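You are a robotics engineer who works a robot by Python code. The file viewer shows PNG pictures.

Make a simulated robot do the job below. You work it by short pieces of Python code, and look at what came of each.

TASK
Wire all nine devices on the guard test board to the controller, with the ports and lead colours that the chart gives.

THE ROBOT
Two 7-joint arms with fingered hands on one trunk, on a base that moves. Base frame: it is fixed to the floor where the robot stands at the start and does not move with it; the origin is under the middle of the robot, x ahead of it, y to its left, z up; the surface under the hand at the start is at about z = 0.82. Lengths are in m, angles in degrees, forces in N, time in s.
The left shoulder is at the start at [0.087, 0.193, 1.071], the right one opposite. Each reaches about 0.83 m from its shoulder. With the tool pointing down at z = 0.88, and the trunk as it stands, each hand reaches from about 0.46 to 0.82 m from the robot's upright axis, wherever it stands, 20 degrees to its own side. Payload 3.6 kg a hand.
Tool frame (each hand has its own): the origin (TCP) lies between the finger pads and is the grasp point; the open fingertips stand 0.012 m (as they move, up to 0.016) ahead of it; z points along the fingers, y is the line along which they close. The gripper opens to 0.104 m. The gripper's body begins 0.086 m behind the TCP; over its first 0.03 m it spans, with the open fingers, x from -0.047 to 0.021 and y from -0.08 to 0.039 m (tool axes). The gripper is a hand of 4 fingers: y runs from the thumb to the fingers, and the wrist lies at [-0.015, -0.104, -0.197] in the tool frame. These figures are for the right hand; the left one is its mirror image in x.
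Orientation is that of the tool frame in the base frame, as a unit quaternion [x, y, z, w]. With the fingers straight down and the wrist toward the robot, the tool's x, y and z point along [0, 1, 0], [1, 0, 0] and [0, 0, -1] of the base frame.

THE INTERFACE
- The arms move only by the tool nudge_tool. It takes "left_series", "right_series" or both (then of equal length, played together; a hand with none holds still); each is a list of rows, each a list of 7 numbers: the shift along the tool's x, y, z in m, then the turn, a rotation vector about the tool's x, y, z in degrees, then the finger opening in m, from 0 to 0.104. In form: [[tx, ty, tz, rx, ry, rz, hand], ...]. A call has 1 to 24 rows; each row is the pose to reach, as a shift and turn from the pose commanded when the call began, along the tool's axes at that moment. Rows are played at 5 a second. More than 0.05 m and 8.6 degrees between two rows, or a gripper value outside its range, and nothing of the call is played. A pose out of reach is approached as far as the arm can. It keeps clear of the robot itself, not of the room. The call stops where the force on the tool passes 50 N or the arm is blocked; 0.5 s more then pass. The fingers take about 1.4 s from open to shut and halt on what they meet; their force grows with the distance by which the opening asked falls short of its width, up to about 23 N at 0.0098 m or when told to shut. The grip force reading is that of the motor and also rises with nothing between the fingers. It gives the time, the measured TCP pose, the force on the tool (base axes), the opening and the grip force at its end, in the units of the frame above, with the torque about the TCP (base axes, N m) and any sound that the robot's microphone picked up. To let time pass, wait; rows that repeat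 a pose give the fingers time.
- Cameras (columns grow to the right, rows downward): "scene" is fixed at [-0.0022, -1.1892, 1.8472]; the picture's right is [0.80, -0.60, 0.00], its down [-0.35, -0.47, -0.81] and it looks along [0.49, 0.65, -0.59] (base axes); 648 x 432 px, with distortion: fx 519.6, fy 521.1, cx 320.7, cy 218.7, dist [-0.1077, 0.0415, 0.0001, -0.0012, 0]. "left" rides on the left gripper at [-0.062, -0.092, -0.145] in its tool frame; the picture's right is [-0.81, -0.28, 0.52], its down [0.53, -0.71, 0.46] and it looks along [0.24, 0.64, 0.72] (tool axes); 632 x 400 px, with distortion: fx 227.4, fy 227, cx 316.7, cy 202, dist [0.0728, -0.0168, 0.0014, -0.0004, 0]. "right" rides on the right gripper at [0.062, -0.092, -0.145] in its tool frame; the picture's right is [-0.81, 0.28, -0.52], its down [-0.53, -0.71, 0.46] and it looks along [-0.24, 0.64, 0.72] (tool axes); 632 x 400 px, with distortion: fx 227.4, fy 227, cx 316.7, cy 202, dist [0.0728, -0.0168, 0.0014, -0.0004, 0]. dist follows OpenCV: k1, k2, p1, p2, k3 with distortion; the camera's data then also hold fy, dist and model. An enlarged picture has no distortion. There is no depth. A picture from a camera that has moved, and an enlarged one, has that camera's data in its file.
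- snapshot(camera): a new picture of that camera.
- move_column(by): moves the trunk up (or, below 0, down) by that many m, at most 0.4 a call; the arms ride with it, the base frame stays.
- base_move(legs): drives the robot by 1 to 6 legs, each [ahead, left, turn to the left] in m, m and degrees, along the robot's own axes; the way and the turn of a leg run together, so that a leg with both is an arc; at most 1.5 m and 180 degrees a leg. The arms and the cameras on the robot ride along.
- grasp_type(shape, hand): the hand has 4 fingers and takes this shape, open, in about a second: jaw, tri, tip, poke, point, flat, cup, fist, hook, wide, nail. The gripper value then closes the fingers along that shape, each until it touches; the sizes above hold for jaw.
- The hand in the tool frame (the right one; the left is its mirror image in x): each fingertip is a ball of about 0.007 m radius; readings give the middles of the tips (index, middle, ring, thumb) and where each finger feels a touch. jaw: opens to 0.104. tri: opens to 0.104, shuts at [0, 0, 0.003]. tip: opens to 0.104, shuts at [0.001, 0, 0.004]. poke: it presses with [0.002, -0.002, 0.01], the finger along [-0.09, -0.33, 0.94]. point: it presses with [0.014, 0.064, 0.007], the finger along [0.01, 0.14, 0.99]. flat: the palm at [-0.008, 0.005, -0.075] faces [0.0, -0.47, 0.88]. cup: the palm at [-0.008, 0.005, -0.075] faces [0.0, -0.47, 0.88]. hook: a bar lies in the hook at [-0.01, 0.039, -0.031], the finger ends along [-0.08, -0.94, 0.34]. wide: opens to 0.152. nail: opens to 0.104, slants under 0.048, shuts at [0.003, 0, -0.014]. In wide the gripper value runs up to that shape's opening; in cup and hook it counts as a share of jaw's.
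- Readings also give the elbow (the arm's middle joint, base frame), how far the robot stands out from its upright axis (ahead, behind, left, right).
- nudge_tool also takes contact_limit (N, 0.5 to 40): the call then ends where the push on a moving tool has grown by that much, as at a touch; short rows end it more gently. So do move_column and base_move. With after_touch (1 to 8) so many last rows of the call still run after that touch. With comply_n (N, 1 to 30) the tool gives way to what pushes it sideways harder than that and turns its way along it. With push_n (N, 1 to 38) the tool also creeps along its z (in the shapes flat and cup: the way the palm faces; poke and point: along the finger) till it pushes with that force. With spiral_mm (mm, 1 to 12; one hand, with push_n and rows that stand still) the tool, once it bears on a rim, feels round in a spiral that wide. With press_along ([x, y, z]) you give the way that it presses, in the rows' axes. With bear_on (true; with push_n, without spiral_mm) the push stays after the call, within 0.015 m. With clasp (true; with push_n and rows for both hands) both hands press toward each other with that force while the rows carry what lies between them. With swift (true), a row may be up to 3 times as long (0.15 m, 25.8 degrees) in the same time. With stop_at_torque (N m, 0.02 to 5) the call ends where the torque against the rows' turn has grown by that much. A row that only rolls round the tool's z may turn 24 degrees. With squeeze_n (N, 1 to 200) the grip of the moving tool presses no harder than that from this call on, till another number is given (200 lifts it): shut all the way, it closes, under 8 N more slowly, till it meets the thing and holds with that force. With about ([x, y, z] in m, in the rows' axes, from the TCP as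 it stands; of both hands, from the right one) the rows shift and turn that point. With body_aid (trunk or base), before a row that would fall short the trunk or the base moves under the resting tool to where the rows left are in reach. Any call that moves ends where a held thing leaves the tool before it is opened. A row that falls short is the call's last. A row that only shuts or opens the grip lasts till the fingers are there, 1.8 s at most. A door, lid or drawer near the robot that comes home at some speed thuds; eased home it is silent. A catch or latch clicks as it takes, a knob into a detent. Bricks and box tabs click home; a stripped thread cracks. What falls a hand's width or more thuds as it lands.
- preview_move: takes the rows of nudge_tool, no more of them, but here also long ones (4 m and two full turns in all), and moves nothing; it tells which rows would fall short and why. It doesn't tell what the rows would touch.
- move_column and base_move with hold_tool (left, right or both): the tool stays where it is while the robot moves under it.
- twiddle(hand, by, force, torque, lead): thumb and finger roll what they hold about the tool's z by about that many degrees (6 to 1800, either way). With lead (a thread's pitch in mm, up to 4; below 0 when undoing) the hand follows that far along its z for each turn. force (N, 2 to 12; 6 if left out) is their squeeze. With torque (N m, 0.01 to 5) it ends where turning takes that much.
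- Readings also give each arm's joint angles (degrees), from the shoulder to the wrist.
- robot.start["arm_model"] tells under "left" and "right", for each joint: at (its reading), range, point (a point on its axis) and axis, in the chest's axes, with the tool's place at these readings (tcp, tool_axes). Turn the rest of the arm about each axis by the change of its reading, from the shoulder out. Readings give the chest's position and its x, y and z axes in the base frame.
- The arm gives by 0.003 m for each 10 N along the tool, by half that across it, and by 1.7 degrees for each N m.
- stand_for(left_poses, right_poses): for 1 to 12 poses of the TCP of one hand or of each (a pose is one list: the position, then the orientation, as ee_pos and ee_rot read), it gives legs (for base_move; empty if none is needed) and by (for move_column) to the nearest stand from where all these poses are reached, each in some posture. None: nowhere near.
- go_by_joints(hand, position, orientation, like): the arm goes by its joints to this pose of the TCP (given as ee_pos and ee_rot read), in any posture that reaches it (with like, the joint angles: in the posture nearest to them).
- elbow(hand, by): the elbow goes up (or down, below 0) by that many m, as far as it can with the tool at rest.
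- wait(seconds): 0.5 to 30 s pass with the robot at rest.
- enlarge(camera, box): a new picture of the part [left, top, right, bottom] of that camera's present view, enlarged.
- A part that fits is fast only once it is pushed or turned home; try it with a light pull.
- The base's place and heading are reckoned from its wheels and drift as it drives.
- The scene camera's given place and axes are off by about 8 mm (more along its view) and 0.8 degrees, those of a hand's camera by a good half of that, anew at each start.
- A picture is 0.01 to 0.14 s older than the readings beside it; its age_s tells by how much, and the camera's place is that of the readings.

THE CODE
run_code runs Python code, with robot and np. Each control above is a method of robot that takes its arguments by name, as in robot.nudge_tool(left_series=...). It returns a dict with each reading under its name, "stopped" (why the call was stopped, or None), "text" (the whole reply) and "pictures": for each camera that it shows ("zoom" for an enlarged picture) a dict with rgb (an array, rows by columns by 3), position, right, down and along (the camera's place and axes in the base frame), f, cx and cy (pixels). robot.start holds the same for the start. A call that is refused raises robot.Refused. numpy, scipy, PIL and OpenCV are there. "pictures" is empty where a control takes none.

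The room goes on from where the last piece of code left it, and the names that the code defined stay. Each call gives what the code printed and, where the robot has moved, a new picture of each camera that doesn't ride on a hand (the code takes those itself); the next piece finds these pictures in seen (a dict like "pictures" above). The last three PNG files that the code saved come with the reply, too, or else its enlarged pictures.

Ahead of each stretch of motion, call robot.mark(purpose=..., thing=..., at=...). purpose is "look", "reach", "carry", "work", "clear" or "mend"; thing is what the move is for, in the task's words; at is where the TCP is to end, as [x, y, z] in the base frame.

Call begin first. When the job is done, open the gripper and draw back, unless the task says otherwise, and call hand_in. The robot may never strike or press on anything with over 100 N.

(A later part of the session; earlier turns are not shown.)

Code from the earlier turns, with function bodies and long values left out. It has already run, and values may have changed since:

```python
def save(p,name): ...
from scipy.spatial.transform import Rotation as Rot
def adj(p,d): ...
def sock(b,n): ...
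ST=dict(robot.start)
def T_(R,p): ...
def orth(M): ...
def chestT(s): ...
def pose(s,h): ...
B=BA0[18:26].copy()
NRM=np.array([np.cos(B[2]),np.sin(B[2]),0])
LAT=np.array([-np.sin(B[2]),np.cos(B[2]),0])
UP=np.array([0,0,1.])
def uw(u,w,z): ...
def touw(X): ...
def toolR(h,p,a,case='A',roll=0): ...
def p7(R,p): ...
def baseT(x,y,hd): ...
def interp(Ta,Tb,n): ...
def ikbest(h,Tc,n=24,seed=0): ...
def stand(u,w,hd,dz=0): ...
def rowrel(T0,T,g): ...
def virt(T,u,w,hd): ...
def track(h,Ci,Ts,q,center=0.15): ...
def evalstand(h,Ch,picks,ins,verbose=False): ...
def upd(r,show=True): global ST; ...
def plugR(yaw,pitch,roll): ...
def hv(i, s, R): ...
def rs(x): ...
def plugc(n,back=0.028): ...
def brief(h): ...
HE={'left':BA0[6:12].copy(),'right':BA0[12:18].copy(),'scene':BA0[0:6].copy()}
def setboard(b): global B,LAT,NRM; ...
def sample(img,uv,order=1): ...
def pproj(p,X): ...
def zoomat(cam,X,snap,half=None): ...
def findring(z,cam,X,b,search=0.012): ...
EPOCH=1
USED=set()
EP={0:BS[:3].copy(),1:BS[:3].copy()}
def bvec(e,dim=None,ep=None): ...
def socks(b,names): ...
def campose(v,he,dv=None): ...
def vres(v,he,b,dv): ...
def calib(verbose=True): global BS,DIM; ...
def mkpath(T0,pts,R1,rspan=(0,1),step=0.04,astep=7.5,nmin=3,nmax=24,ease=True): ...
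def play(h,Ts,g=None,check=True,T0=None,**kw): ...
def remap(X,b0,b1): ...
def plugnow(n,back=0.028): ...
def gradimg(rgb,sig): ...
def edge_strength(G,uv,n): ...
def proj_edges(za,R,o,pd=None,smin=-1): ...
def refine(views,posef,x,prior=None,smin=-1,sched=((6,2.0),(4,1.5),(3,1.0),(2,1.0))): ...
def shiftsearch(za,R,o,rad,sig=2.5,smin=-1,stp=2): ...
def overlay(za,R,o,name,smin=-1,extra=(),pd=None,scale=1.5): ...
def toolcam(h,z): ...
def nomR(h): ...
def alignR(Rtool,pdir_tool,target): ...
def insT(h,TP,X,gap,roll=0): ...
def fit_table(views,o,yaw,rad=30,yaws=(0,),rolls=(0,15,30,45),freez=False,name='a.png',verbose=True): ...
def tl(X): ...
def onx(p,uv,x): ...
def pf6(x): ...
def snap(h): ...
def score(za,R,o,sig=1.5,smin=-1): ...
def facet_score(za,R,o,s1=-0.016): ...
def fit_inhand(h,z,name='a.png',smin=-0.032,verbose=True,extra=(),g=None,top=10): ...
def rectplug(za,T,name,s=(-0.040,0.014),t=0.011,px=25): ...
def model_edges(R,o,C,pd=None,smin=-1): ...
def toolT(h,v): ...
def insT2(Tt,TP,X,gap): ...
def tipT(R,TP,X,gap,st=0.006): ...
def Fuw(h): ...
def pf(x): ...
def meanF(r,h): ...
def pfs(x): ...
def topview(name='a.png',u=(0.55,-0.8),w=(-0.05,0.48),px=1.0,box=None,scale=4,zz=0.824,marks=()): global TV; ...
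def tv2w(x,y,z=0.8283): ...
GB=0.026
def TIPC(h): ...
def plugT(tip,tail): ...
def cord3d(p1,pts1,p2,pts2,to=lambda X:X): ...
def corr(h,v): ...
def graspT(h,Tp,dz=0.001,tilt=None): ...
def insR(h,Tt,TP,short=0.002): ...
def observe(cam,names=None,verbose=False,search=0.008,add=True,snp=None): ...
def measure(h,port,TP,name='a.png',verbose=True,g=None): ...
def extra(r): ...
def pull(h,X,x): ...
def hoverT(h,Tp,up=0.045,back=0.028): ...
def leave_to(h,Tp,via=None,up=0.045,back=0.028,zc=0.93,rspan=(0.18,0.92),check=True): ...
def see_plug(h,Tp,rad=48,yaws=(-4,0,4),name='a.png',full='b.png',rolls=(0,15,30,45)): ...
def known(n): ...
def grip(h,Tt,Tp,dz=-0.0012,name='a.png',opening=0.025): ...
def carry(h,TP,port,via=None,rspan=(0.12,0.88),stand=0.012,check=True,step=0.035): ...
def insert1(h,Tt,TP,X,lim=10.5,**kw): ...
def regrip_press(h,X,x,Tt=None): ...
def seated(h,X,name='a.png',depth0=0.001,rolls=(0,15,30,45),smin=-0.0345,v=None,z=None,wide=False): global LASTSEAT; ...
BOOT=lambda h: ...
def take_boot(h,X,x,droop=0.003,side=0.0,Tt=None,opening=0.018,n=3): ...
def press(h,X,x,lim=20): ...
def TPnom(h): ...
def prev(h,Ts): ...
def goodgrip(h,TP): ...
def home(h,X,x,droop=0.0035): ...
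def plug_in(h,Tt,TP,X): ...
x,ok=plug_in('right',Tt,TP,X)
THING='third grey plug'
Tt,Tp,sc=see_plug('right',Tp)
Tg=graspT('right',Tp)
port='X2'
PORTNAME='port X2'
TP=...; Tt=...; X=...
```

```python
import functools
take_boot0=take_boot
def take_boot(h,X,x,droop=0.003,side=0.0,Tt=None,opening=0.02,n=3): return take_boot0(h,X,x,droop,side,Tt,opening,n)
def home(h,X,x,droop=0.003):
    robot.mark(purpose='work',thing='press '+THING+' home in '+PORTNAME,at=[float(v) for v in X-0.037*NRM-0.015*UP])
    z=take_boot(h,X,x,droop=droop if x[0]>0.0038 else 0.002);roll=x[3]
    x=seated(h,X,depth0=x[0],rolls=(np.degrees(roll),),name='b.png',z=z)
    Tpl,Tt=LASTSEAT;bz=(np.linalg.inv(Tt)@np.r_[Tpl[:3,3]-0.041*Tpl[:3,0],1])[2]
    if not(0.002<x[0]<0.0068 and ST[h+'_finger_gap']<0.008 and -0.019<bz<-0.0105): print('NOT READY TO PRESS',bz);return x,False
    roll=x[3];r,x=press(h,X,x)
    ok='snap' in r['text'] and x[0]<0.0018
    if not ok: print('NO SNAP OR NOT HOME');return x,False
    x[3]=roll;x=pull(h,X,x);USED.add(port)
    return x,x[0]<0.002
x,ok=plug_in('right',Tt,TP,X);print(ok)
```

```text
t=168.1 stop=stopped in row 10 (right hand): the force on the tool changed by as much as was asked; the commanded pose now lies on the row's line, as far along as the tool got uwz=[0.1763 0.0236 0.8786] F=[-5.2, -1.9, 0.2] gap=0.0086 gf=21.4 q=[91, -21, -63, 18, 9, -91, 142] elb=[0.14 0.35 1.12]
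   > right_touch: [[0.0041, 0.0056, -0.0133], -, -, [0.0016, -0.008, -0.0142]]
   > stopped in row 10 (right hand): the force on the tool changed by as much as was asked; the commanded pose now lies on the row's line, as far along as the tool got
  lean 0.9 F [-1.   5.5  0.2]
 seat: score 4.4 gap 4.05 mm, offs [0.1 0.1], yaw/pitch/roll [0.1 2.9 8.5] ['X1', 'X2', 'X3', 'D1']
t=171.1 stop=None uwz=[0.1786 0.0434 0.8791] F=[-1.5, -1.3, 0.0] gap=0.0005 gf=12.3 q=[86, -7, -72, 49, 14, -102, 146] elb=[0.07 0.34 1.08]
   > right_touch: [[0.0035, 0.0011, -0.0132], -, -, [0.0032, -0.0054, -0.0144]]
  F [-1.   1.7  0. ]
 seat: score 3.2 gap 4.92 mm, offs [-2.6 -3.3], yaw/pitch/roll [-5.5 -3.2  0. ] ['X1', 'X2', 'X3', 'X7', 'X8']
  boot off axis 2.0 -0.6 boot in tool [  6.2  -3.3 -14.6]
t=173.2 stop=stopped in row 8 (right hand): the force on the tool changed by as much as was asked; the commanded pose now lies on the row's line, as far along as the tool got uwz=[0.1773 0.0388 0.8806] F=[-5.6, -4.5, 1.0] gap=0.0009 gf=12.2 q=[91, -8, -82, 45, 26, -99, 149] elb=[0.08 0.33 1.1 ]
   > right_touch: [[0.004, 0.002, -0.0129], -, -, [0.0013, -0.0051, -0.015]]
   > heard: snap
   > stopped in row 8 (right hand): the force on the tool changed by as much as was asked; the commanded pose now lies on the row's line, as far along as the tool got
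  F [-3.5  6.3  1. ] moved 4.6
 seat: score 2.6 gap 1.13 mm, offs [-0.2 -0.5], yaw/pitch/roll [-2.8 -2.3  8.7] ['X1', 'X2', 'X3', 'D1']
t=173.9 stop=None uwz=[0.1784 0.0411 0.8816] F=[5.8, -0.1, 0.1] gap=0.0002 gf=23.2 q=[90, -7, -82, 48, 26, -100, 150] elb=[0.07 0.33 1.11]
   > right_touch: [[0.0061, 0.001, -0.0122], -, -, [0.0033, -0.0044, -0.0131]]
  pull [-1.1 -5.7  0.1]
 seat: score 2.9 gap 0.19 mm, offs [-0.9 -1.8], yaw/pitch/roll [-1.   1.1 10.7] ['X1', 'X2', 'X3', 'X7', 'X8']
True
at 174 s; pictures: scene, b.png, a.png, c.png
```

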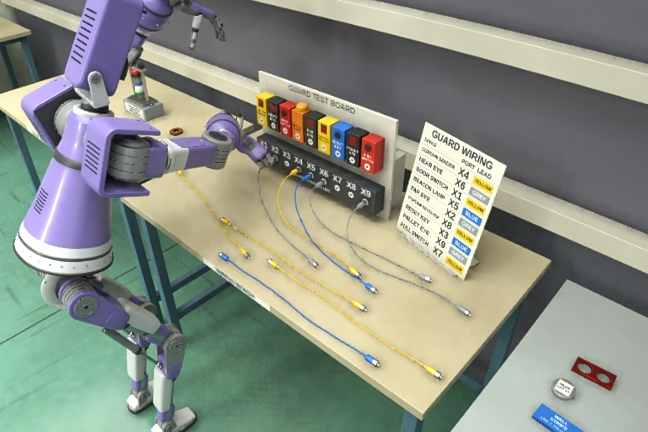

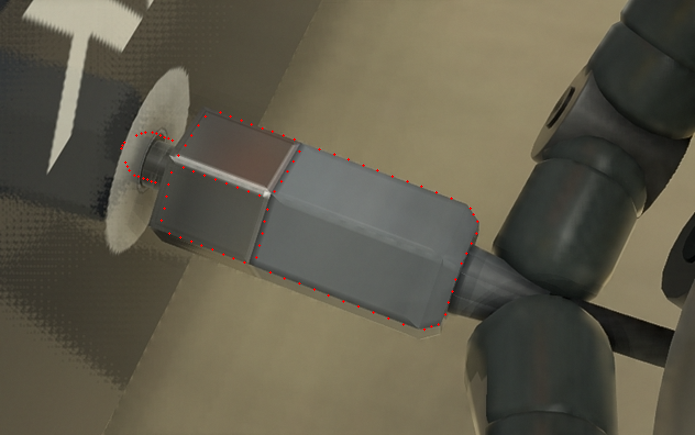

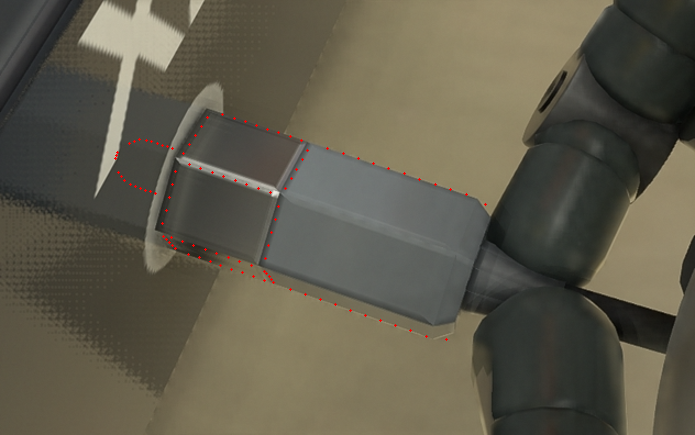

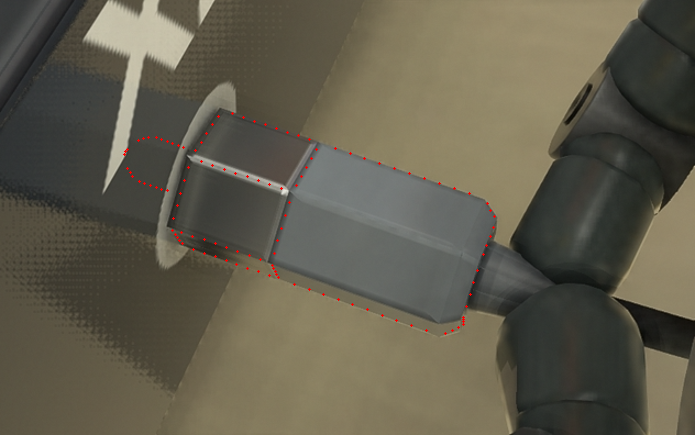

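```python
_refine=refine
C0=chestT(ST);B00=baseT(*ST['robot x, y, heading'])
picks=[(n,graspT('right',known(n))) for n in ('y3a','y2a','b1a','y1a')]
ins=[(s_,insT('right',TPnom('right'),sock(B,s_),-0.012)) for s_ in ('X7','X8','X3','X1')]
print([n for n,_ in picks+ins],touw([*ST['robot x, y, heading'][:2],0]))
for u,w,hd in [(0.214,0.667,8),(0.30,0.66,8),(0.33,0.66,8),(0.33,0.66,0),(0.36,0.68,0),(0.30,0.64,15),(0.28,0.62,20),(0.30,0.70,0),(0.33,0.64,-8)]:
    print(u,w,hd,np.round(evalstand('right',stand(u,w,hd),picks,ins)))
evalstand('right',stand(0.214,0.667,8),picks,ins,True);evalstand('right',stand(0.33,0.66,3),picks,ins,True)
T0=pose(ST,'right');up=T_(T0[:3,:3],T0[:3,3]+0.05*UP-0.05*NRM)
for (n,Tg),(s_,Ti) in zip(picks[:3],ins):
    hv_=T_(Tg[:3,:3],Tg[:3,3]+0.06*UP);print(n,s_);prev('right',[up,hv_,Tg,hv_,T_(Ti[:3,:3],Ti[:3,3]-0.06*NRM),Ti])
```

```text
['y3a', 'y2a', 'b1a', 'y1a', 'X7', 'X8', 'X3', 'X1'] [0.2121 0.6676 0.    ]
0.214 0.667 8 [  14.    1.  -59.   12.   29.   35.   18. -121.]
0.3 0.66 8 [18. -8.  3. 28. 37. 45. 17. 16.]
0.33 0.66 8 [ 21. -42.   4.  34.  41.  47.  18.  16.]
0.33 0.66 0 [24.  2.  5. 26. 44. 30. 23.  5.]
0.36 0.68 0 [ 30.  13.   5.  31.  17. -20.  27.  -2.]
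0.3 0.64 15 [14.  7.  5. 28. 34. 39. 11.  8.]
0.28 0.62 20 [ 9. 10. 23. 23. 27. 32.  6.  3.]
0.3 0.7 0 [  28.   16.   10.   19.   -2.  -18.   -4. -124.]
0.33 0.64 -8 [ 25.  22.   9.  21.  39.  22.  19. -76.]
y3a  e=  0.0 m=  14 [ 61  67 -88 130   1 -40 105] elb [-0.26  0.54  1.1 ] wr [-0.02  0.42  0.99]
y2a  e=  0.4 m=   1 [ 125  102 -146  104  145  -16  -47] elb [-0.28  0.67  1.19] wr [-0.28  0.46  0.99]
b1a  e= 58.8 m=   1 [ 117  109 -146  131   -7   -9   94] elb [-0.28  0.71  1.19] wr [-0.16  0.52  1.01]
y1a  e=  0.1 m=  12 [ 67 -11 -88  79   0 -78 117] elb [0.1  0.41 1.  ] wr [0.39 0.37 0.99]
X7   e=  0.0 m=  29 [ 92  32 -82  65  32 -86 138] elb [-0.13  0.36  1.12] wr [-0.01  0.1   1.06]
X8   e=  0.0 m=  35 [ 92  37 -82  62  34 -80 134] elb [-0.15  0.37  1.13] wr [-0.07  0.1   1.06]
X3   e=  0.1 m=  18 [ 93  -1 -85  46  32 -97 148] elb [0.05 0.32 1.12] wr [0.23 0.1  1.06]
X1   e=120.7 m=   4 [ 96 -19 -93  20  39 -92 149] elb [0.14 0.34 1.13] wr [0.29 0.11 1.06]
y3a  e=  0.0 m=  23 [ 65  79 -88 121  17 -18  87] elb [-0.17  0.6   1.15] wr [-0.02  0.42  0.99]
y2a  e= 41.9 m=   1 [ 52  88 -75  76 163 -36 -70] elb [-0.18  0.64  1.19] wr [-0.29  0.46  0.99]
b1a  e=  0.0 m=   3 [ 121  110 -144  112  133  -18  -45] elb [-0.15  0.75  1.18] wr [-0.16  0.54  0.99]
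y1a  e=  0.0 m=  29 [ 65   6 -88 100   0 -79 113] elb [0.1  0.42 0.99] wr [0.39 0.37 0.99]
X7   e=  0.0 m=  43 [ 94  33 -83  51  35 -72 126] elb [-0.04  0.38  1.13] wr [-0.01  0.1   1.06]
X8   e=  0.0 m=  38 [ 95  33 -84  40  39 -63 118] elb [-0.04  0.38  1.13] wr [-0.07  0.1   1.06]
X3   e=  0.1 m=  21 [ 93  11 -84  57  30 -94 144] elb [0.07 0.34 1.11] wr [0.23 0.1  1.06]
X1   e=  0.1 m=  13 [ 94 -10 -86  37  31 -94 146] elb [0.18 0.33 1.12] wr [0.35 0.1  1.06]
y3a X7
  preview: every row is in reach
y2a X8
  preview: every row is in reach
b1a X3
  preview: right hand would fall short: row 2, 3, 4, 5 (row 2: joint 4 at its end (1 is at the shoulder); short by 0.185 m and 40.0 degrees; another posture of the arm reaches the last pose; with body_aid the robot looks for a place from which the rows are in reach)
at 174 s; pictures: scene
```

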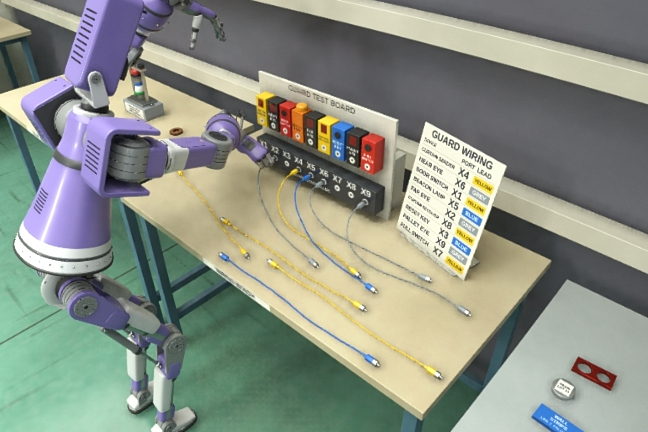

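```python
THING='second yellow plug';Tp=known('y2a')
r=leave_to('right',Tp,zc=0.94)
Tt,Tp,sc=see_plug('right',Tp)
Tg=graspT('right',Tp);prev('right',[Tg,T_(Tg[:3,:3],Tg[:3,3]+0.05*UP),insT('right',TPnom('right'),sock(B,'X8'),0.03),insT('right',TPnom('right'),sock(B,'X8'),-0.012)])
```

```text
t=180.0 stop=None uwz=[-0.2158  0.3598  0.8595] F=[1.3, -0.5, -0.2] gap=0.0251 gf=0.0 q=[102, 105, -119, 104, 148, -22, -45] elb=[-0.29  0.69  1.22]
  plug score 9.67 uwz [-0.1637  0.3545  0.8293] ypr [98.9 -0.  30.2] moved [0.4 0.4 0. ]
  sockets ['X3', 'X7', 'X8'] [ 0.13 -0.13  0.04  0.03  0.02  0.05]
  preview: every row is in reach
at 180 s; pictures: scene, b.png, a.png
```

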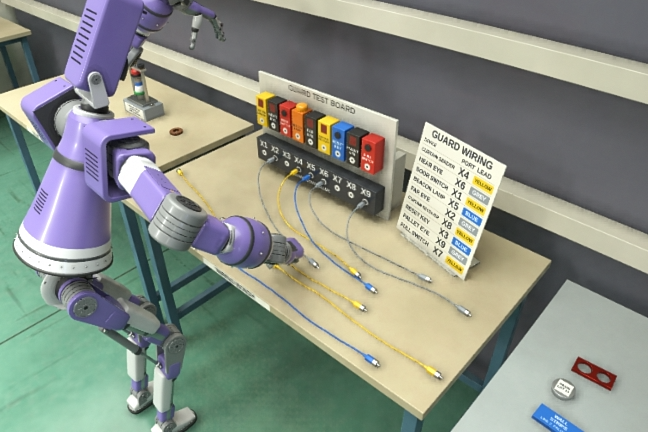

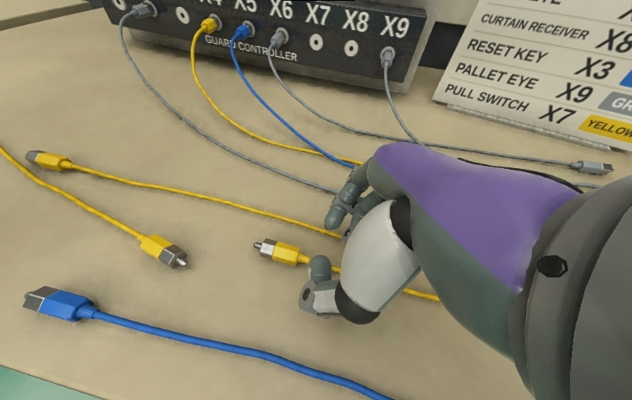

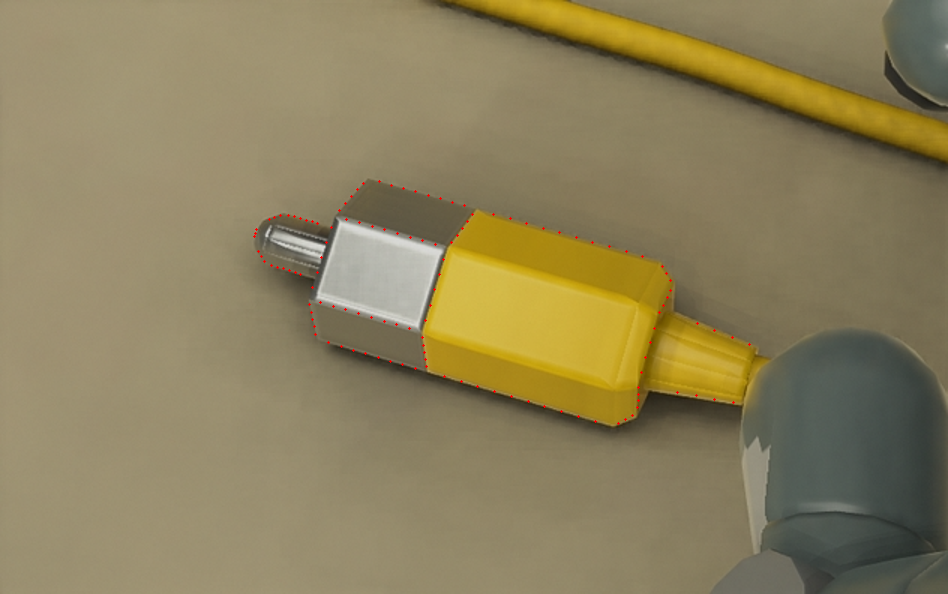

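```python
def grip(h,Tt,Tp,dz=-0.0015,name='a.png',opening=0.025,side=0.0,close=True):
    m=1 if h=='right' else -1
    Tg=graspT(h,Tp,dz);g_=Tg[:3,3];sy=side*Tg[:3,1]
    Ts=mkpath(Tt,[g_+0.024*UP+sy,g_+sy],Tg[:3,:3],rspan=(0,0.6),step=0.018,nmin=5)+([Tg] if side else [])
    r=play(h,Ts,opening,T0=Tt)
    return shut(h,Tp,name) if close else None
def shut(h,Tp,name='a.png'):
    m=1 if h=='right' else -1
    T0=pose(ST,h);dn=[float(v) for v in T0[:3,:3].T@-UP]
    r=play(h,[T0],0.0,check=False,squeeze_n=12,push_n=3,press_along=dn);print('  F',Fuw(h))
    s=snap(h);z=zoomat(h,Tp[:3,3]-0.016*Tp[:3,0],s)
    return fit_inhand(h,z,smin=-0.0345,g=[0.003*m,-0.002,-0.016],name=name)
TP,sc=grip('right',Tt,Tp,name='b.png',side=-0.002)
port='X8';PORTNAME='port X8'
if goodgrip('right',TP):
    p0=pose(ST,'right')[:3,3];p1=insT('right',TP,sock(B,port),0.012)[:3,3]
    X=carry('right',TP,port,via=[p0+0.06*UP+0.01*NRM,p0*0.6+p1*0.4+0.07*UP,p1-0.07*NRM+0.025*UP,p1-0.03*NRM])
    Tt,TP=measure('right',port,TP,g=[0.003,-0.002,-0.016]);print(insR('right',Tt,TP)[1:])
```

```text
t=182.1 stop=None uwz=[-0.1861  0.3552  0.814 ] F=[-0.8, 0.1, 4.9] gap=0.0256 gf=0.0 q=[115, 99, -140, 104, 161, -14, -61] elb=[-0.29  0.66  1.2 ]
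   > right_touch: [[-0.0023, 0.0191, -0.0075], [-0.0118, 0.0024, -0.0239], -, [-0.0014, -0.0229, -0.0079]]
t=183.0 stop=None uwz=[-0.1858  0.356   0.8142] F=[1.8, -0.5, 2.4] gap=0.0142 gf=4.7 q=[115, 99, -139, 104, 160, -14, -60] elb=[-0.29  0.66  1.19]
   > right_touch: [[-0.0005, 0.0109, -0.0103], [-0.0094, 0.0148, -0.0267], -, [0.0023, -0.0109, -0.0119]]
  F [-0.8 -1.7  2.4]
  score 6.71 (9.15,2.43) front [26.2 -2.6 -4.5] ypr [ 1.7  1.7 31. ] grip pt [  2.7  -1.8 -15.6]
  score 6.53 (9.08,2.56) front [26.4 -3.2 -5.6] ypr [ 1.9  1.4 30.1] grip pt [  3.   -2.3 -16.8]
  score 3.66 (7.01,3.34) front [25.1  0.8  0.7] ypr [ 7.   4.8 28.5] grip pt [ 1.2  3.9 -9. ]
at 183 s; pictures: scene, b.png
```

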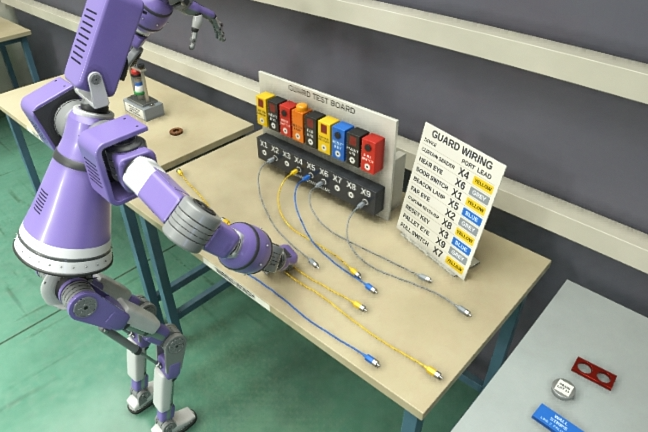

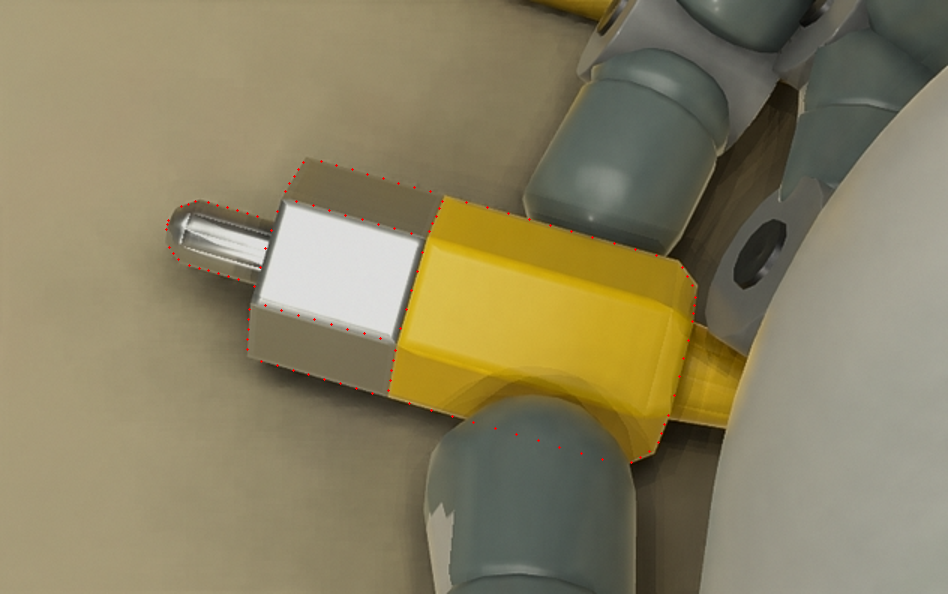

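```python
def goodgrip(h,TP):
    g=TP[:3,3]-GB*TP[:3,0];return g[2]<-0.0148 and 0.007<ST[h+'_finger_gap']<0.0148 and ST[h+'_grasp_force']>4
p0=pose(ST,'right')[:3,3];p1=insT('right',TP,sock(B,port),0.012)[:3,3]
X=carry('right',TP,port,via=[p0+0.06*UP+0.01*NRM,p0*0.6+p1*0.4+0.07*UP,p1-0.07*NRM+0.025*UP,p1-0.03*NRM])
Tt,TP=measure('right',port,TP,g=[0.003,-0.002,-0.016]);print(insR('right',Tt,TP)[1:])
```

```text
t=187.5 stop=None uwz=[-0.1836  0.0426  0.8805] F=[0.2, -0.8, -0.5] gap=0.0097 gf=5.6 q=[92, 43, -85, 72, 33, -80, 138] elb=[-0.18  0.4   1.13]
   > right_touch: [[0.0041, 0.0067, -0.0151], -, -, [0.0027, -0.0077, -0.0141]]
  score 5.11 (8.30,3.18) front [27.2 -3.3 -6.6] ypr [ 2.7  7.2 10.3] grip pt [  2.8  -2.1 -15.4]
  score 3.92 (7.82,3.90) front [26.8 -2.  -4.4] ypr [ 4.5 10.  16.8] grip pt [  2.   0. -12.]
 sockets ['X7', 'X8'] dv [-1.9  -0.64 -0.77  0.05 -0.08  0.03] cost 3.8
 tip-socket uwz mm [-1.02 11.73  2.63] axis lat,up deg [0.8 5.1]
(np.float64(2.2056159133039577), np.float64(0.014492459293186972))
at 188 s; pictures: scene, a.png
```

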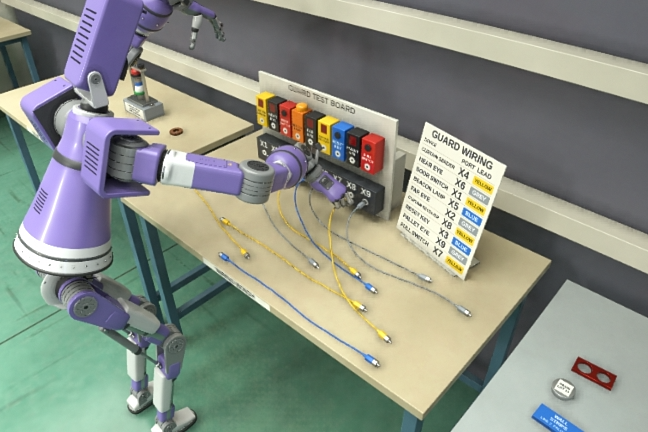

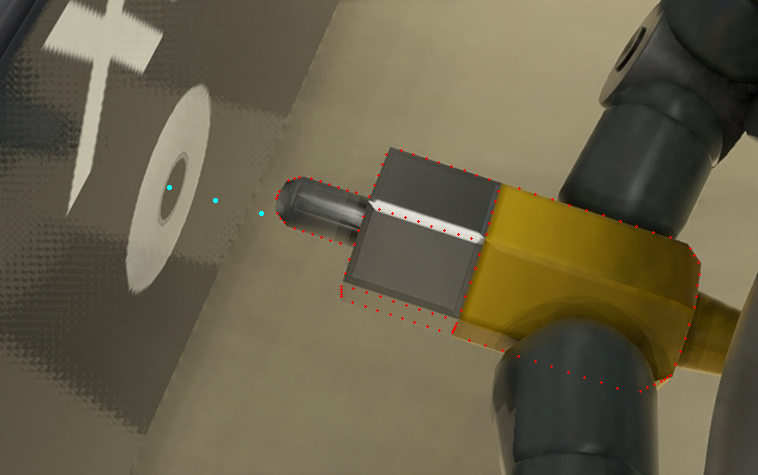

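```python
x,ok=plug_in('right',Tt,TP,X);print(ok)
```

```text
t=190.3 stop=stopped in row 10 (right hand): the force on the tool changed by as much as was asked; the commanded pose now lies on the row's line, as far along as the tool got uwz=[-0.1843  0.0267  0.879 ] F=[-2.2, -1.9, -0.1] gap=0.008 gf=21.3 q=[92, 38, -84, 63, 35, -79, 132] elb=[-0.16  0.38  1.13]
   > right_touch: [[0.0044, 0.0071, -0.0128], -, -, [0.0029, -0.0075, -0.0135]]
   > stopped in row 10 (right hand): the force on the tool changed by as much as was asked; the commanded pose now lies on the row's line, as far along as the tool got
  lean 2.2 F [-1.5  2.5 -0.1]
 seat: score 4.1 gap 4.87 mm, offs [0.  0.1], yaw/pitch/roll [ 2.7  2.6 10.2] ['X7', 'X8', 'D7']
t=194.2 stop=None uwz=[-0.1783  0.0432  0.8804] F=[-0.2, -0.9, 0.0] gap=0.0029 gf=6.4 q=[91, 44, -84, 74, 32, -80, 137] elb=[-0.18  0.4   1.13]
   > right_touch: [[0.005, 0.0048, -0.0084], -, -, [0.0033, -0.002, -0.0103]]
  F [-0.9  0.4  0. ]
 seat: score 5.0 gap 5.34 mm, offs [-2.  -2.8], yaw/pitch/roll [-3.2  0.3  1.2] ['X7', 'X8']
  boot off axis 0.7 -3.1 boot in tool [  2.5   0.4 -12.2]
t=196.1 stop=stopped in row 7 (right hand): the force on the tool changed by as much as was asked; the commanded pose now lies on the row's line, as far along as the tool got uwz=[-0.1825  0.0409  0.8826] F=[-6.2, -0.5, 1.3] gap=0.0019 gf=12.5 q=[90, 43, -83, 72, 32, -80, 136] elb=[-0.18  0.39  1.13]
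   > right_touch: [[0.0029, 0.0051, -0.008], -, -, [0.0072, -0.0028, -0.0077]]
   > stopped in row 7 (right hand): the force on the tool changed by as much as was asked; the commanded pose now lies on the row's line, as far along as the tool got
  F [0.6 6.2 1.3] moved 2.3
 seat: score 4.8 gap 4.49 mm, offs [-0. -0.], yaw/pitch/roll [3.7 5.4 6.1] ['X7', 'X8']
NO SNAP OR NOT HOME
False
at 196 s; pictures: scene, b.png, a.png
```

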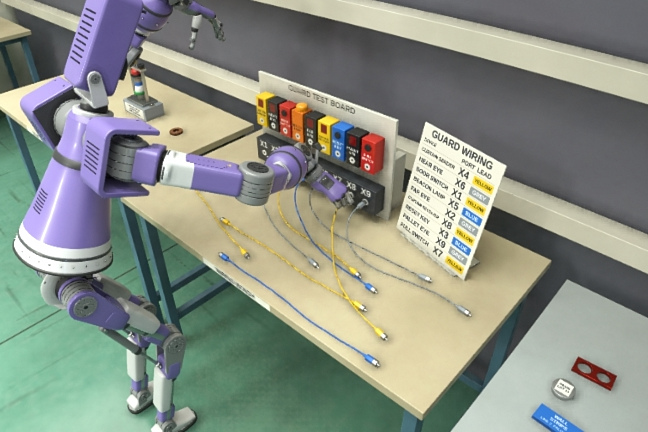

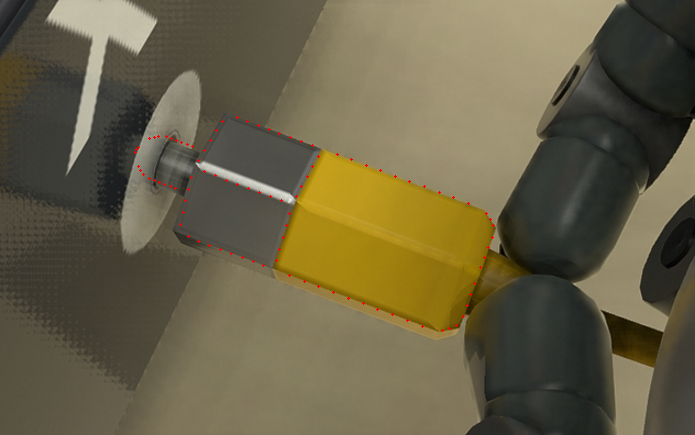

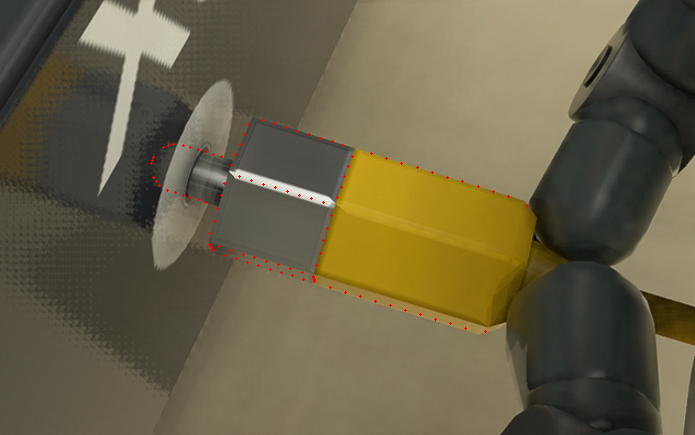

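```python
def seated(h,X,name='a.png',depth0=0.001,rolls=(0,15,30,45),smin=-0.0345,v=None,z=None,wide=False):
    if z is None: s=snap(h);z=zoomat(h,X-0.02*NRM,s)
    if v is None: v=observe(h,search=0.005,add=False)
    za=adj(z,HE[h]+v['dv'])
    def pfs(x): return plugR(B[2]+x[1],x[2],x[3]),X-x[0]*NRM+(x[0]+0.002)*(LAT*-x[1]+UP*-x[2])+LAT*x[4]+UP*x[5],None
    out=[];sch=((10,2.5),(6,2.0),(4,1.5),(3,1.0),(2,1.0))
    def run(x0,sch=sch):
        x=refine([za],pfs,x0,lambda x:np.r_[np.repeat(x[4:],40)/0.0015,x[1:3]/0.15],smin,sched=sch)
        out.append((score(za,*pfs(x)[:2],1.0,smin)-facet_score(za,*pfs(x)[:2])-0.5*(np.linalg.norm(x[4:])/0.001)**2,x))
    for rl in rolls:
      for d0 in (depth0-0.001,depth0+0.0005): run([d0,0,0.03,np.radians(rl),0,0])
    c=[]
    for d0 in (np.arange(0,0.009,0.0005) if wide else depth0+np.arange(-0.001,0.0016,0.0005)):
      for yw in range(-8,9,2):
        for pt in (-3,0,3,6,9,12):
            x0=np.r_[d0,np.radians([yw,pt,rolls[0]]),0,0];c.append((score(za,*pfs(x0)[:2],2.0,smin)-facet_score(za,*pfs(x0)[:2]),x0))
    c.sort(key=lambda t:-t[0])
    for _,x0 in c[:8]: run(x0,sch[1:])
    rng=np.random.default_rng(1)
    for _ in range(10): run(max(out,key=lambda t:t[0])[1]+rng.normal(size=6)*[0.0004,0.02,0.03,0.08,0.0001,0.0001],sch[2:])
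    sc,x=max(out,key=lambda t:t[0])
    print(f' seat: score {sc:.1f} gap {x[0]*1000:.2f} mm, offs {np.round(x[4:]*1000,1)}, yaw/pitch/roll {np.round(np.degrees(x[1:4]),1)}',list(v['ob']))
    if name: overlay(za,*pfs(x)[:2],name,smin,scale=1.0)
    global LASTSEAT;LASTSEAT=(T_(*pfs(x)[:2]),toolT(h,v))
    return x
def touches(h):
    t=[l for l in ST['text'].split('\n') if l.startswith(h+'_touch')]
    if not t: return [None]*4
    return eval(t[0].split(':',1)[1].replace('-,','None,').replace('-]','None]'))
def open_back(h,X,x,droop=0.004,opening=0.02,n=3):
    Tt=LASTSEAT[1];f=max(0,Fuw(h)[1]);Tcmd=T_(Tt[:3,:3],Tt[:3,3]+0.00045*f*NRM)
    pt=X-(x[0]+0.034+0.009)*NRM-droop*UP
    Rg=toolR(h,NRM,25);Tg=T_(Rg,pt-Rg@BOOT(h))
    Tb=T_(Tt[:3,:3],Tt[:3,3]+0.0003*NRM*(n==3));I=interp(Tb,Tg,n)
    r=play(h,[Tb,Tb]+I,opening,T0=Tcmd,check=False)
def close_boot(h,X,x):
    Tpl,Tt=LASTSEAT;bt=Tpl[:3,3]-0.0425*Tpl[:3,0];e=bt-(Tt[:3,3]+Tt[:3,:3]@BOOT(h))
    print('  boot from tips uwz',np.round(np.array([e@LAT,-e@NRM,e[2]])*1000,1))
    Tg=T_(Tt[:3,:3],Tt[:3,3]+e)
    r=play(h,([Tg,Tg] if np.linalg.norm(e)>0.0012 else [Tt]),([0.017,0.0] if np.linalg.norm(e)>0.0012 else [0.0]),T0=Tt,check=False,squeeze_n=12);print('  F',Fuw(h))
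def home(h,X,x,droop=0.004,n=3):
    robot.mark(purpose='work' if n==3 else 'mend',thing='press '+THING+' home in '+PORTNAME,at=[float(v) for v in X-0.037*NRM-0.015*UP])
    open_back(h,X,x,droop if x[0]>0.0038 else 0.002,n=n)
    x=seated(h,X,depth0=x[0],rolls=(np.degrees(x[3]),),name='a.png')
    if not 0.002<x[0]<0.0068: print('PLUG MOVED');return x,False
    close_boot(h,X,x);tc=touches(h)
    x=seated(h,X,depth0=x[0],rolls=(np.degrees(x[3]),),name='b.png')
    cz=np.mean([t[2] for t in (tc[0],tc[3]) if t is not None] or [0])
    if not(0.002<x[0]<0.0068 and ST[h+'_finger_gap']<0.008 and cz<-0.0105): print('NOT READY TO PRESS',cz);return x,False
    return finish(h,X,x)
def finish(h,X,x):
    roll=x[3];r,x=press(h,X,x)
    ok='snap' in r['text'] and x[0]<0.0018
    if not ok: print('NO SNAP OR NOT HOME');return x,False
    x[3]=roll;x=pull(h,X,x);USED.add(port)
    return x,x[0]<0.002
x=seated('right',X,depth0=0.0045,rolls=(7,),name=None)
x,ok=home('right',X,x,droop=0.005,n=2);print(ok)
```

```text
seat: score 5.1 gap 4.52 mm, offs [-0.  0.], yaw/pitch/roll [3.7 5.3 6. ] ['X7', 'X8']
t=197.3 stop=None uwz=[-0.1821  0.0453  0.8753] F=[0.0, 0.1, 0.7] gap=0.0199 gf=0.0 q=[90, 44, -83, 73, 32, -80, 137] elb=[-0.19  0.4   1.12]
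 seat: score 4.5 gap 4.56 mm, offs [ 0. -0.], yaw/pitch/roll [2.7 4.6 6.4] ['X7', 'X8']
  boot from tips uwz [-2.8 -2.   2.9]
t=199.3 stop=None uwz=[-0.1839  0.0449  0.8787] F=[-2.9, -1.4, 0.1] gap=0.0007 gf=12.3 q=[90, 44, -83, 73, 32, -80, 136] elb=[-0.18  0.4   1.13]
   > right_touch: [[0.0076, 0.0009, -0.0098], -, -, [0.0042, -0.0047, -0.0125]]
  F [-0.9  3.1  0.1]
 seat: score 4.9 gap 4.70 mm, offs [-0.3 -0. ], yaw/pitch/roll [0.8 3.6 1.4] ['X7', 'X8']
  boot off axis -1.0 -3.0 boot in tool [  4.7  -2.9 -14.1]
t=201.4 stop=stopped in row 8 (right hand): the force on the tool changed by as much as was asked; the commanded pose now lies on the row's line, as far along as the tool got uwz=[-0.1844  0.0381  0.8806] F=[-6.8, -0.3, 0.5] gap=0.0012 gf=12.1 q=[90, 42, -82, 70, 32, -80, 135] elb=[-0.17  0.39  1.13]
   > right_touch: [[0.0044, 0.0011, -0.0122], -, -, [0.0025, -0.0064, -0.0129]]
   > heard: snap
   > stopped in row 8 (right hand): the force on the tool changed by as much as was asked; the commanded pose now lies on the row's line, as far along as the tool got
  F [0.9 6.7 0.5] moved 6.8
 seat: score 3.6 gap 1.53 mm, offs [-0. -0.], yaw/pitch/roll [-4.2 -4.6  1.3] ['X7']
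t=202.2 stop=None uwz=[-0.1833  0.0402  0.8792] F=[6.5, 0.6, -0.7] gap=0.0002 gf=23.2 q=[90, 43, -82, 72, 32, -80, 135] elb=[-0.18  0.4   1.12]
   > right_touch: [[0.0055, 0.001, -0.011], -, -, [0.004, -0.0049, -0.0115]]
  pull [-0.5 -6.5 -0.7]
 seat: score 3.9 gap 1.17 mm, offs [-0.3  0.1], yaw/pitch/roll [-2.8 -0.6  1.7] ['X7', 'X8']
True
at 202 s; pictures: scene, b.png, a.png, c.png
```

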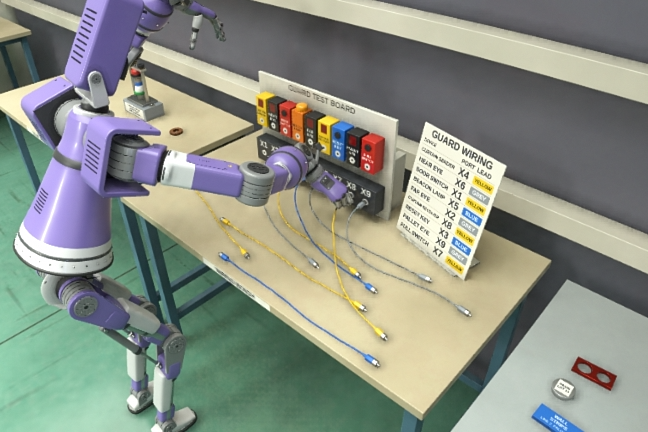

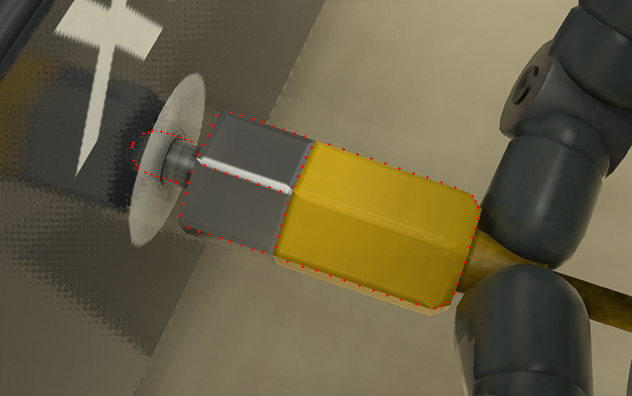

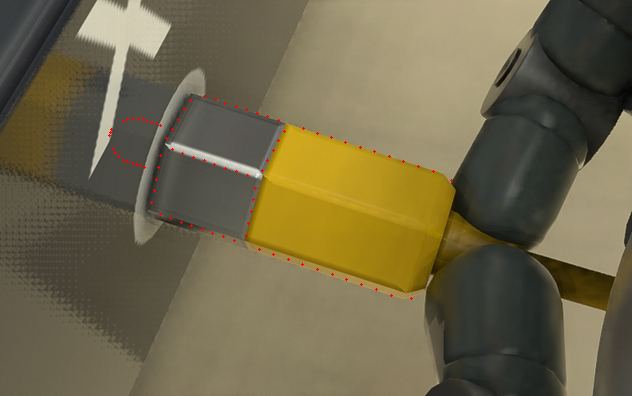

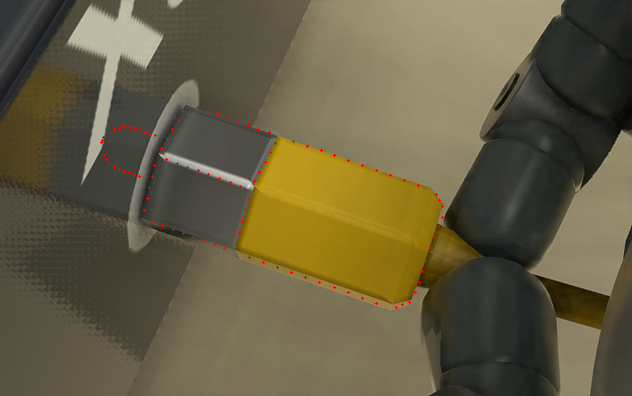

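```python
BOOT=lambda h:np.array([0.003*(1 if h=='right' else -1),-0.0015,-0.0158])
def close_boot(h,X,x):
    Tpl,Tt=LASTSEAT;bt=Tpl[:3,3]-0.0432*Tpl[:3,0];e=bt-(Tt[:3,3]+Tt[:3,:3]@BOOT(h))
    print('  boot from tips uwz',np.round(np.array([e@LAT,-e@NRM,e[2]])*1000,1))
    big=np.linalg.norm(e)>0.002 or e[2]<-0.001
    Tg=T_(Tt[:3,:3],Tt[:3,3]+e)
    r=play(h,([Tg,Tg] if big else [Tt]),([0.017,0.0] if big else [0.0]),T0=Tt,check=False,squeeze_n=12);print('  F',Fuw(h))
def drive(u,w,hd,**kw):
    global EPOCH
    P=uw(u,w,0);x_,y_,h0=ST['robot x, y, heading'];dth=hd-h0;am=np.radians(h0+dth/2)
    v=np.array([[np.cos(am),np.sin(am)],[-np.sin(am),np.cos(am)]])@(P[:2]-[x_,y_])
    if abs(dth)>1: v=v*np.radians(dth)/(2*np.sin(np.radians(dth)/2))
    r=upd(robot.base_move(legs=[[float(v[0]),float(v[1]),float(dth)]],**kw),False)
    print('base',ST['robot x, y, heading'],touw([*ST['robot x, y, heading'][:2],0]),ST['stopped'],extra(r))
    EP[EPOCH+1]=EP[EPOCH].copy();EPOCH+=1
def before(T,u,w,hd):
    """the pose now that the drive to this stand turns into T"""
    P=uw(u,w,0);return baseT(*ST['robot x, y, heading'])@np.linalg.inv(baseT(P[0],P[1],hd))@T
S2=(0.33,0.655,4)
THING='third yellow plug';Tp=known('y1a');Th=hoverT('right',Tp,up=0.10);Tb=before(Th,*S2);print(touw(Tb[:3,3]))
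robot.mark(purpose='reach',thing=THING,at=[float(v) for v in graspT('right',Tp)[:3,3]])
T0=pose(ST,'right');p0=T0[:3,3]
Ts=[T0]+mkpath(T0,[p0+0.05*UP-0.012*NRM,uw(-0.12,0.12,0.96),uw(0.15,0.22,0.95),Tb[:3,3]],Tb[:3,:3],rspan=(0.12,0.9),step=0.04,nmax=23)
r=play('right',Ts,[0.02]+[0.026]*(len(Ts)-1))
drive(*S2)
v=observe('right',search=0.014,verbose=True);vl=observe('left',search=0.014,verbose=True);calib()
save(v['snap'],'b.png')
```

```text
[0.3416 0.2713 0.9152]
t=207.9 stop=None uwz=[0.3412 0.2752 0.9156] F=[-0.2, 0.2, -0.7] gap=0.0252 gf=0.0 q=[87, 10, -96, 119, 18, -92, 127] elb=[-0.02  0.34  1.08]
base [0.1871, 0.2491, 4.7] [0.3112 0.6626 0.    ] stopped in leg 1: the robot was blocked (the scanner: something stands in the base's way); the commanded pose is now the measured one ['stops so far: 1', "stopped in leg 1: the robot was blocked (the scanner: something stands in the base's way); the commanded pose is now the measured one"]
right X1:120,11.2,[2.2, -0.8] X3:120,11.2,[2.1, -0.6] D1:87,11.1,[2.4, -0.7] D2:110,11.0,[2.4, -0.5] D3:120,11.1,[2.5, -0.5]
left X1:111,11.4,[0.2, -2.9] X3:91,11.3,[0.2, -2.5] X7:101,11.3,[0.5, -1.1] D1:120,11.2,[0.5, -2.2] D2:120,11.2,[0.5, -2.0] D3:117,11.2,[0.5, -1.7] D4:120,11.2,[0.6, -1.5] D5:120,11.1,[0.8, -1.2] D6:120,11.2,[1.0, -1.0]
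cost 50.4 n 718 max 2.2
scene [-5.73  3.78  0.02 -0.45  0.    0.38] +- [2.88 2.01 1.9  0.05 0.11 0.08]
left [-0.58  2.93 -3.44  0.25 -0.34  0.52] +- [0.97 0.81 1.09 0.07 0.07 0.08]
right [-1.09 -4.2   0.25  0.06 -0.15  0.34] +- [0.33 0.95 1.03 0.03 0.05 0.06]
dim [0.0601 0.897  1.0272] [0.0001 0.0014 0.0014] EP0 [0.8945 0.0584 0.1726] EP [0.8934 0.059  0.1743] [0.0009 0.001  0.0022]
last dv [array([ 0.31, -0.36, -0.04,  0.06, -0.04,  0.03]), array([-0.66,  0.01, -1.27,  0.06, -0.08,  0.02])]
at 213 s; pictures: scene, b.png
```

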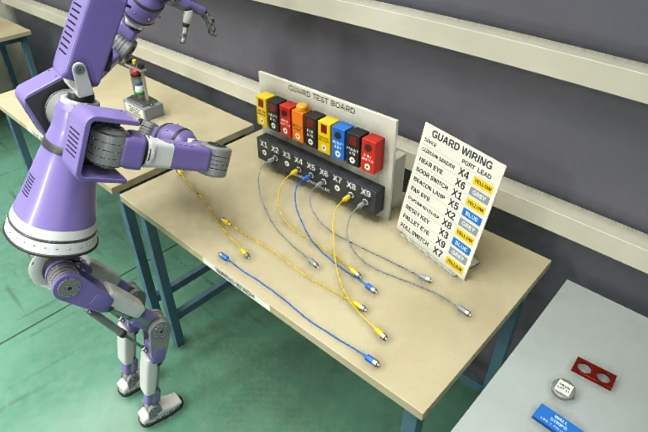

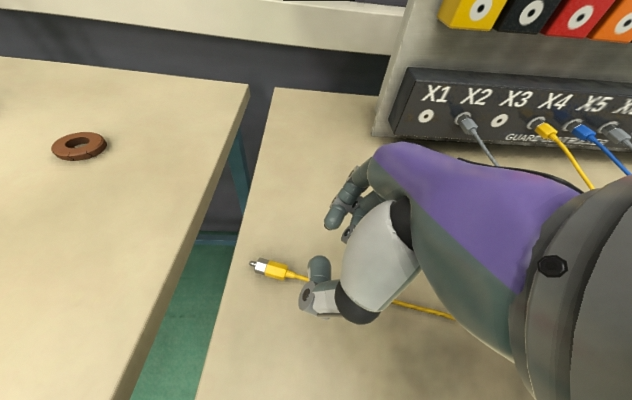

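```python
Tp=known('y1a')
Tt,Tp,sc=see_plug('right',Tp,full=None)
Tg=graspT('right',Tp);prev('right',[Tg,T_(Tg[:3,:3],Tg[:3,3]+0.05*UP),insT('right',TPnom('right'),sock(B,'X1'),0.03),insT('right',TPnom('right'),sock(B,'X1'),-0.014)])
C0=chestT(ST);B00=baseT(*ST['robot x, y, heading'])
picks=[(n,graspT('right',known(n))) for n in ('y3a','b1a','y1a')]
ins=[(s_,insT('right',TPnom('right'),sock(B,s_),-0.012)) for s_ in ('X7','X3','X1')]
evalstand('right',C0,picks,ins,True);
```

```text
plug score 9.31 uwz [0.4794 0.2331 0.8293] ypr [85.2 -0.  29.5] moved [-0.   0.5 -0. ]
  sockets ['X1', 'X3', 'D1', 'D2', 'D3'] [ 0.28 -0.4  -0.06  0.05 -0.03  0.03]
  preview: every row is in reach
y3a  e=  0.0 m=  20 [ 63  78 -88 124   8 -22  97] elb [-0.19  0.59  1.15] wr [-0.02  0.42  0.99]
b1a  e=  0.2 m=   2 [ 120  113 -145  116  126  -15  -39] elb [-0.17  0.75  1.18] wr [-0.16  0.54  0.99]
y1a  e=  0.0 m=  27 [ 65   4 -88  97  -1 -80 114] elb [0.1  0.41 0.99] wr [0.39 0.37 0.99]
X7   e=  0.0 m=  39 [ 93  35 -83  57  34 -76 130] elb [-0.07  0.38  1.13] wr [-0.01  0.1   1.06]
X3   e=  0.1 m=  19 [ 92  11 -84  58  31 -96 146] elb [0.06 0.33 1.11] wr [0.23 0.1  1.06]
X1   e=  0.1 m=  12 [ 93 -11 -86  36  31 -95 147] elb [0.18 0.33 1.12] wr [0.35 0.1  1.06]
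at 213 s; pictures: scene, a.png
```

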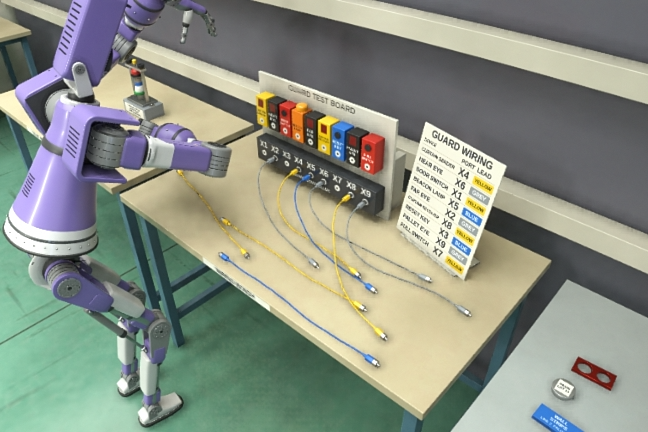

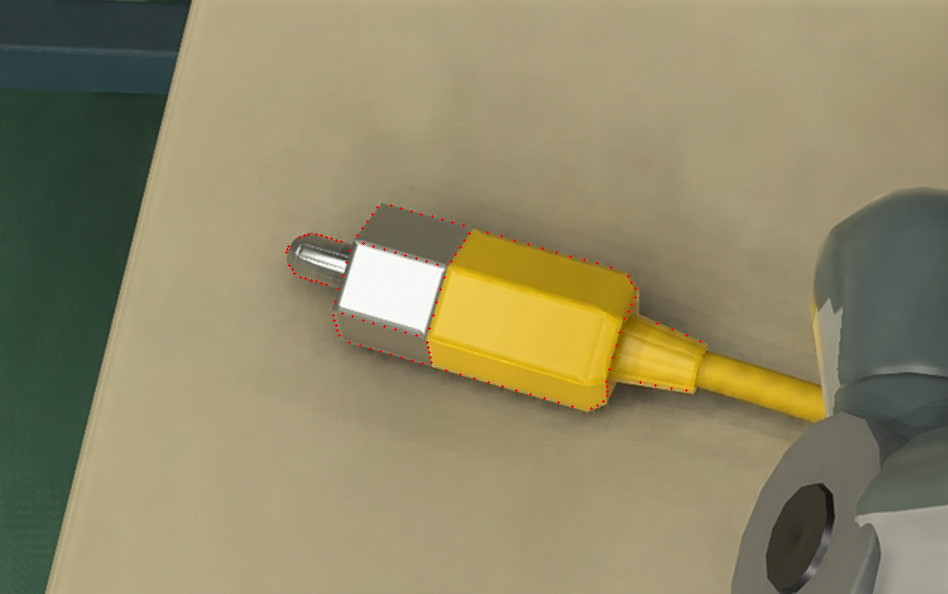

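```python
TpY1=Tp.copy();TtY1=Tt.copy()
M=topview(u=(0.3,-0.7),w=(0.02,0.47),px=1.3,scale=4)
```

```text
at 213 s; pictures: a.png
```

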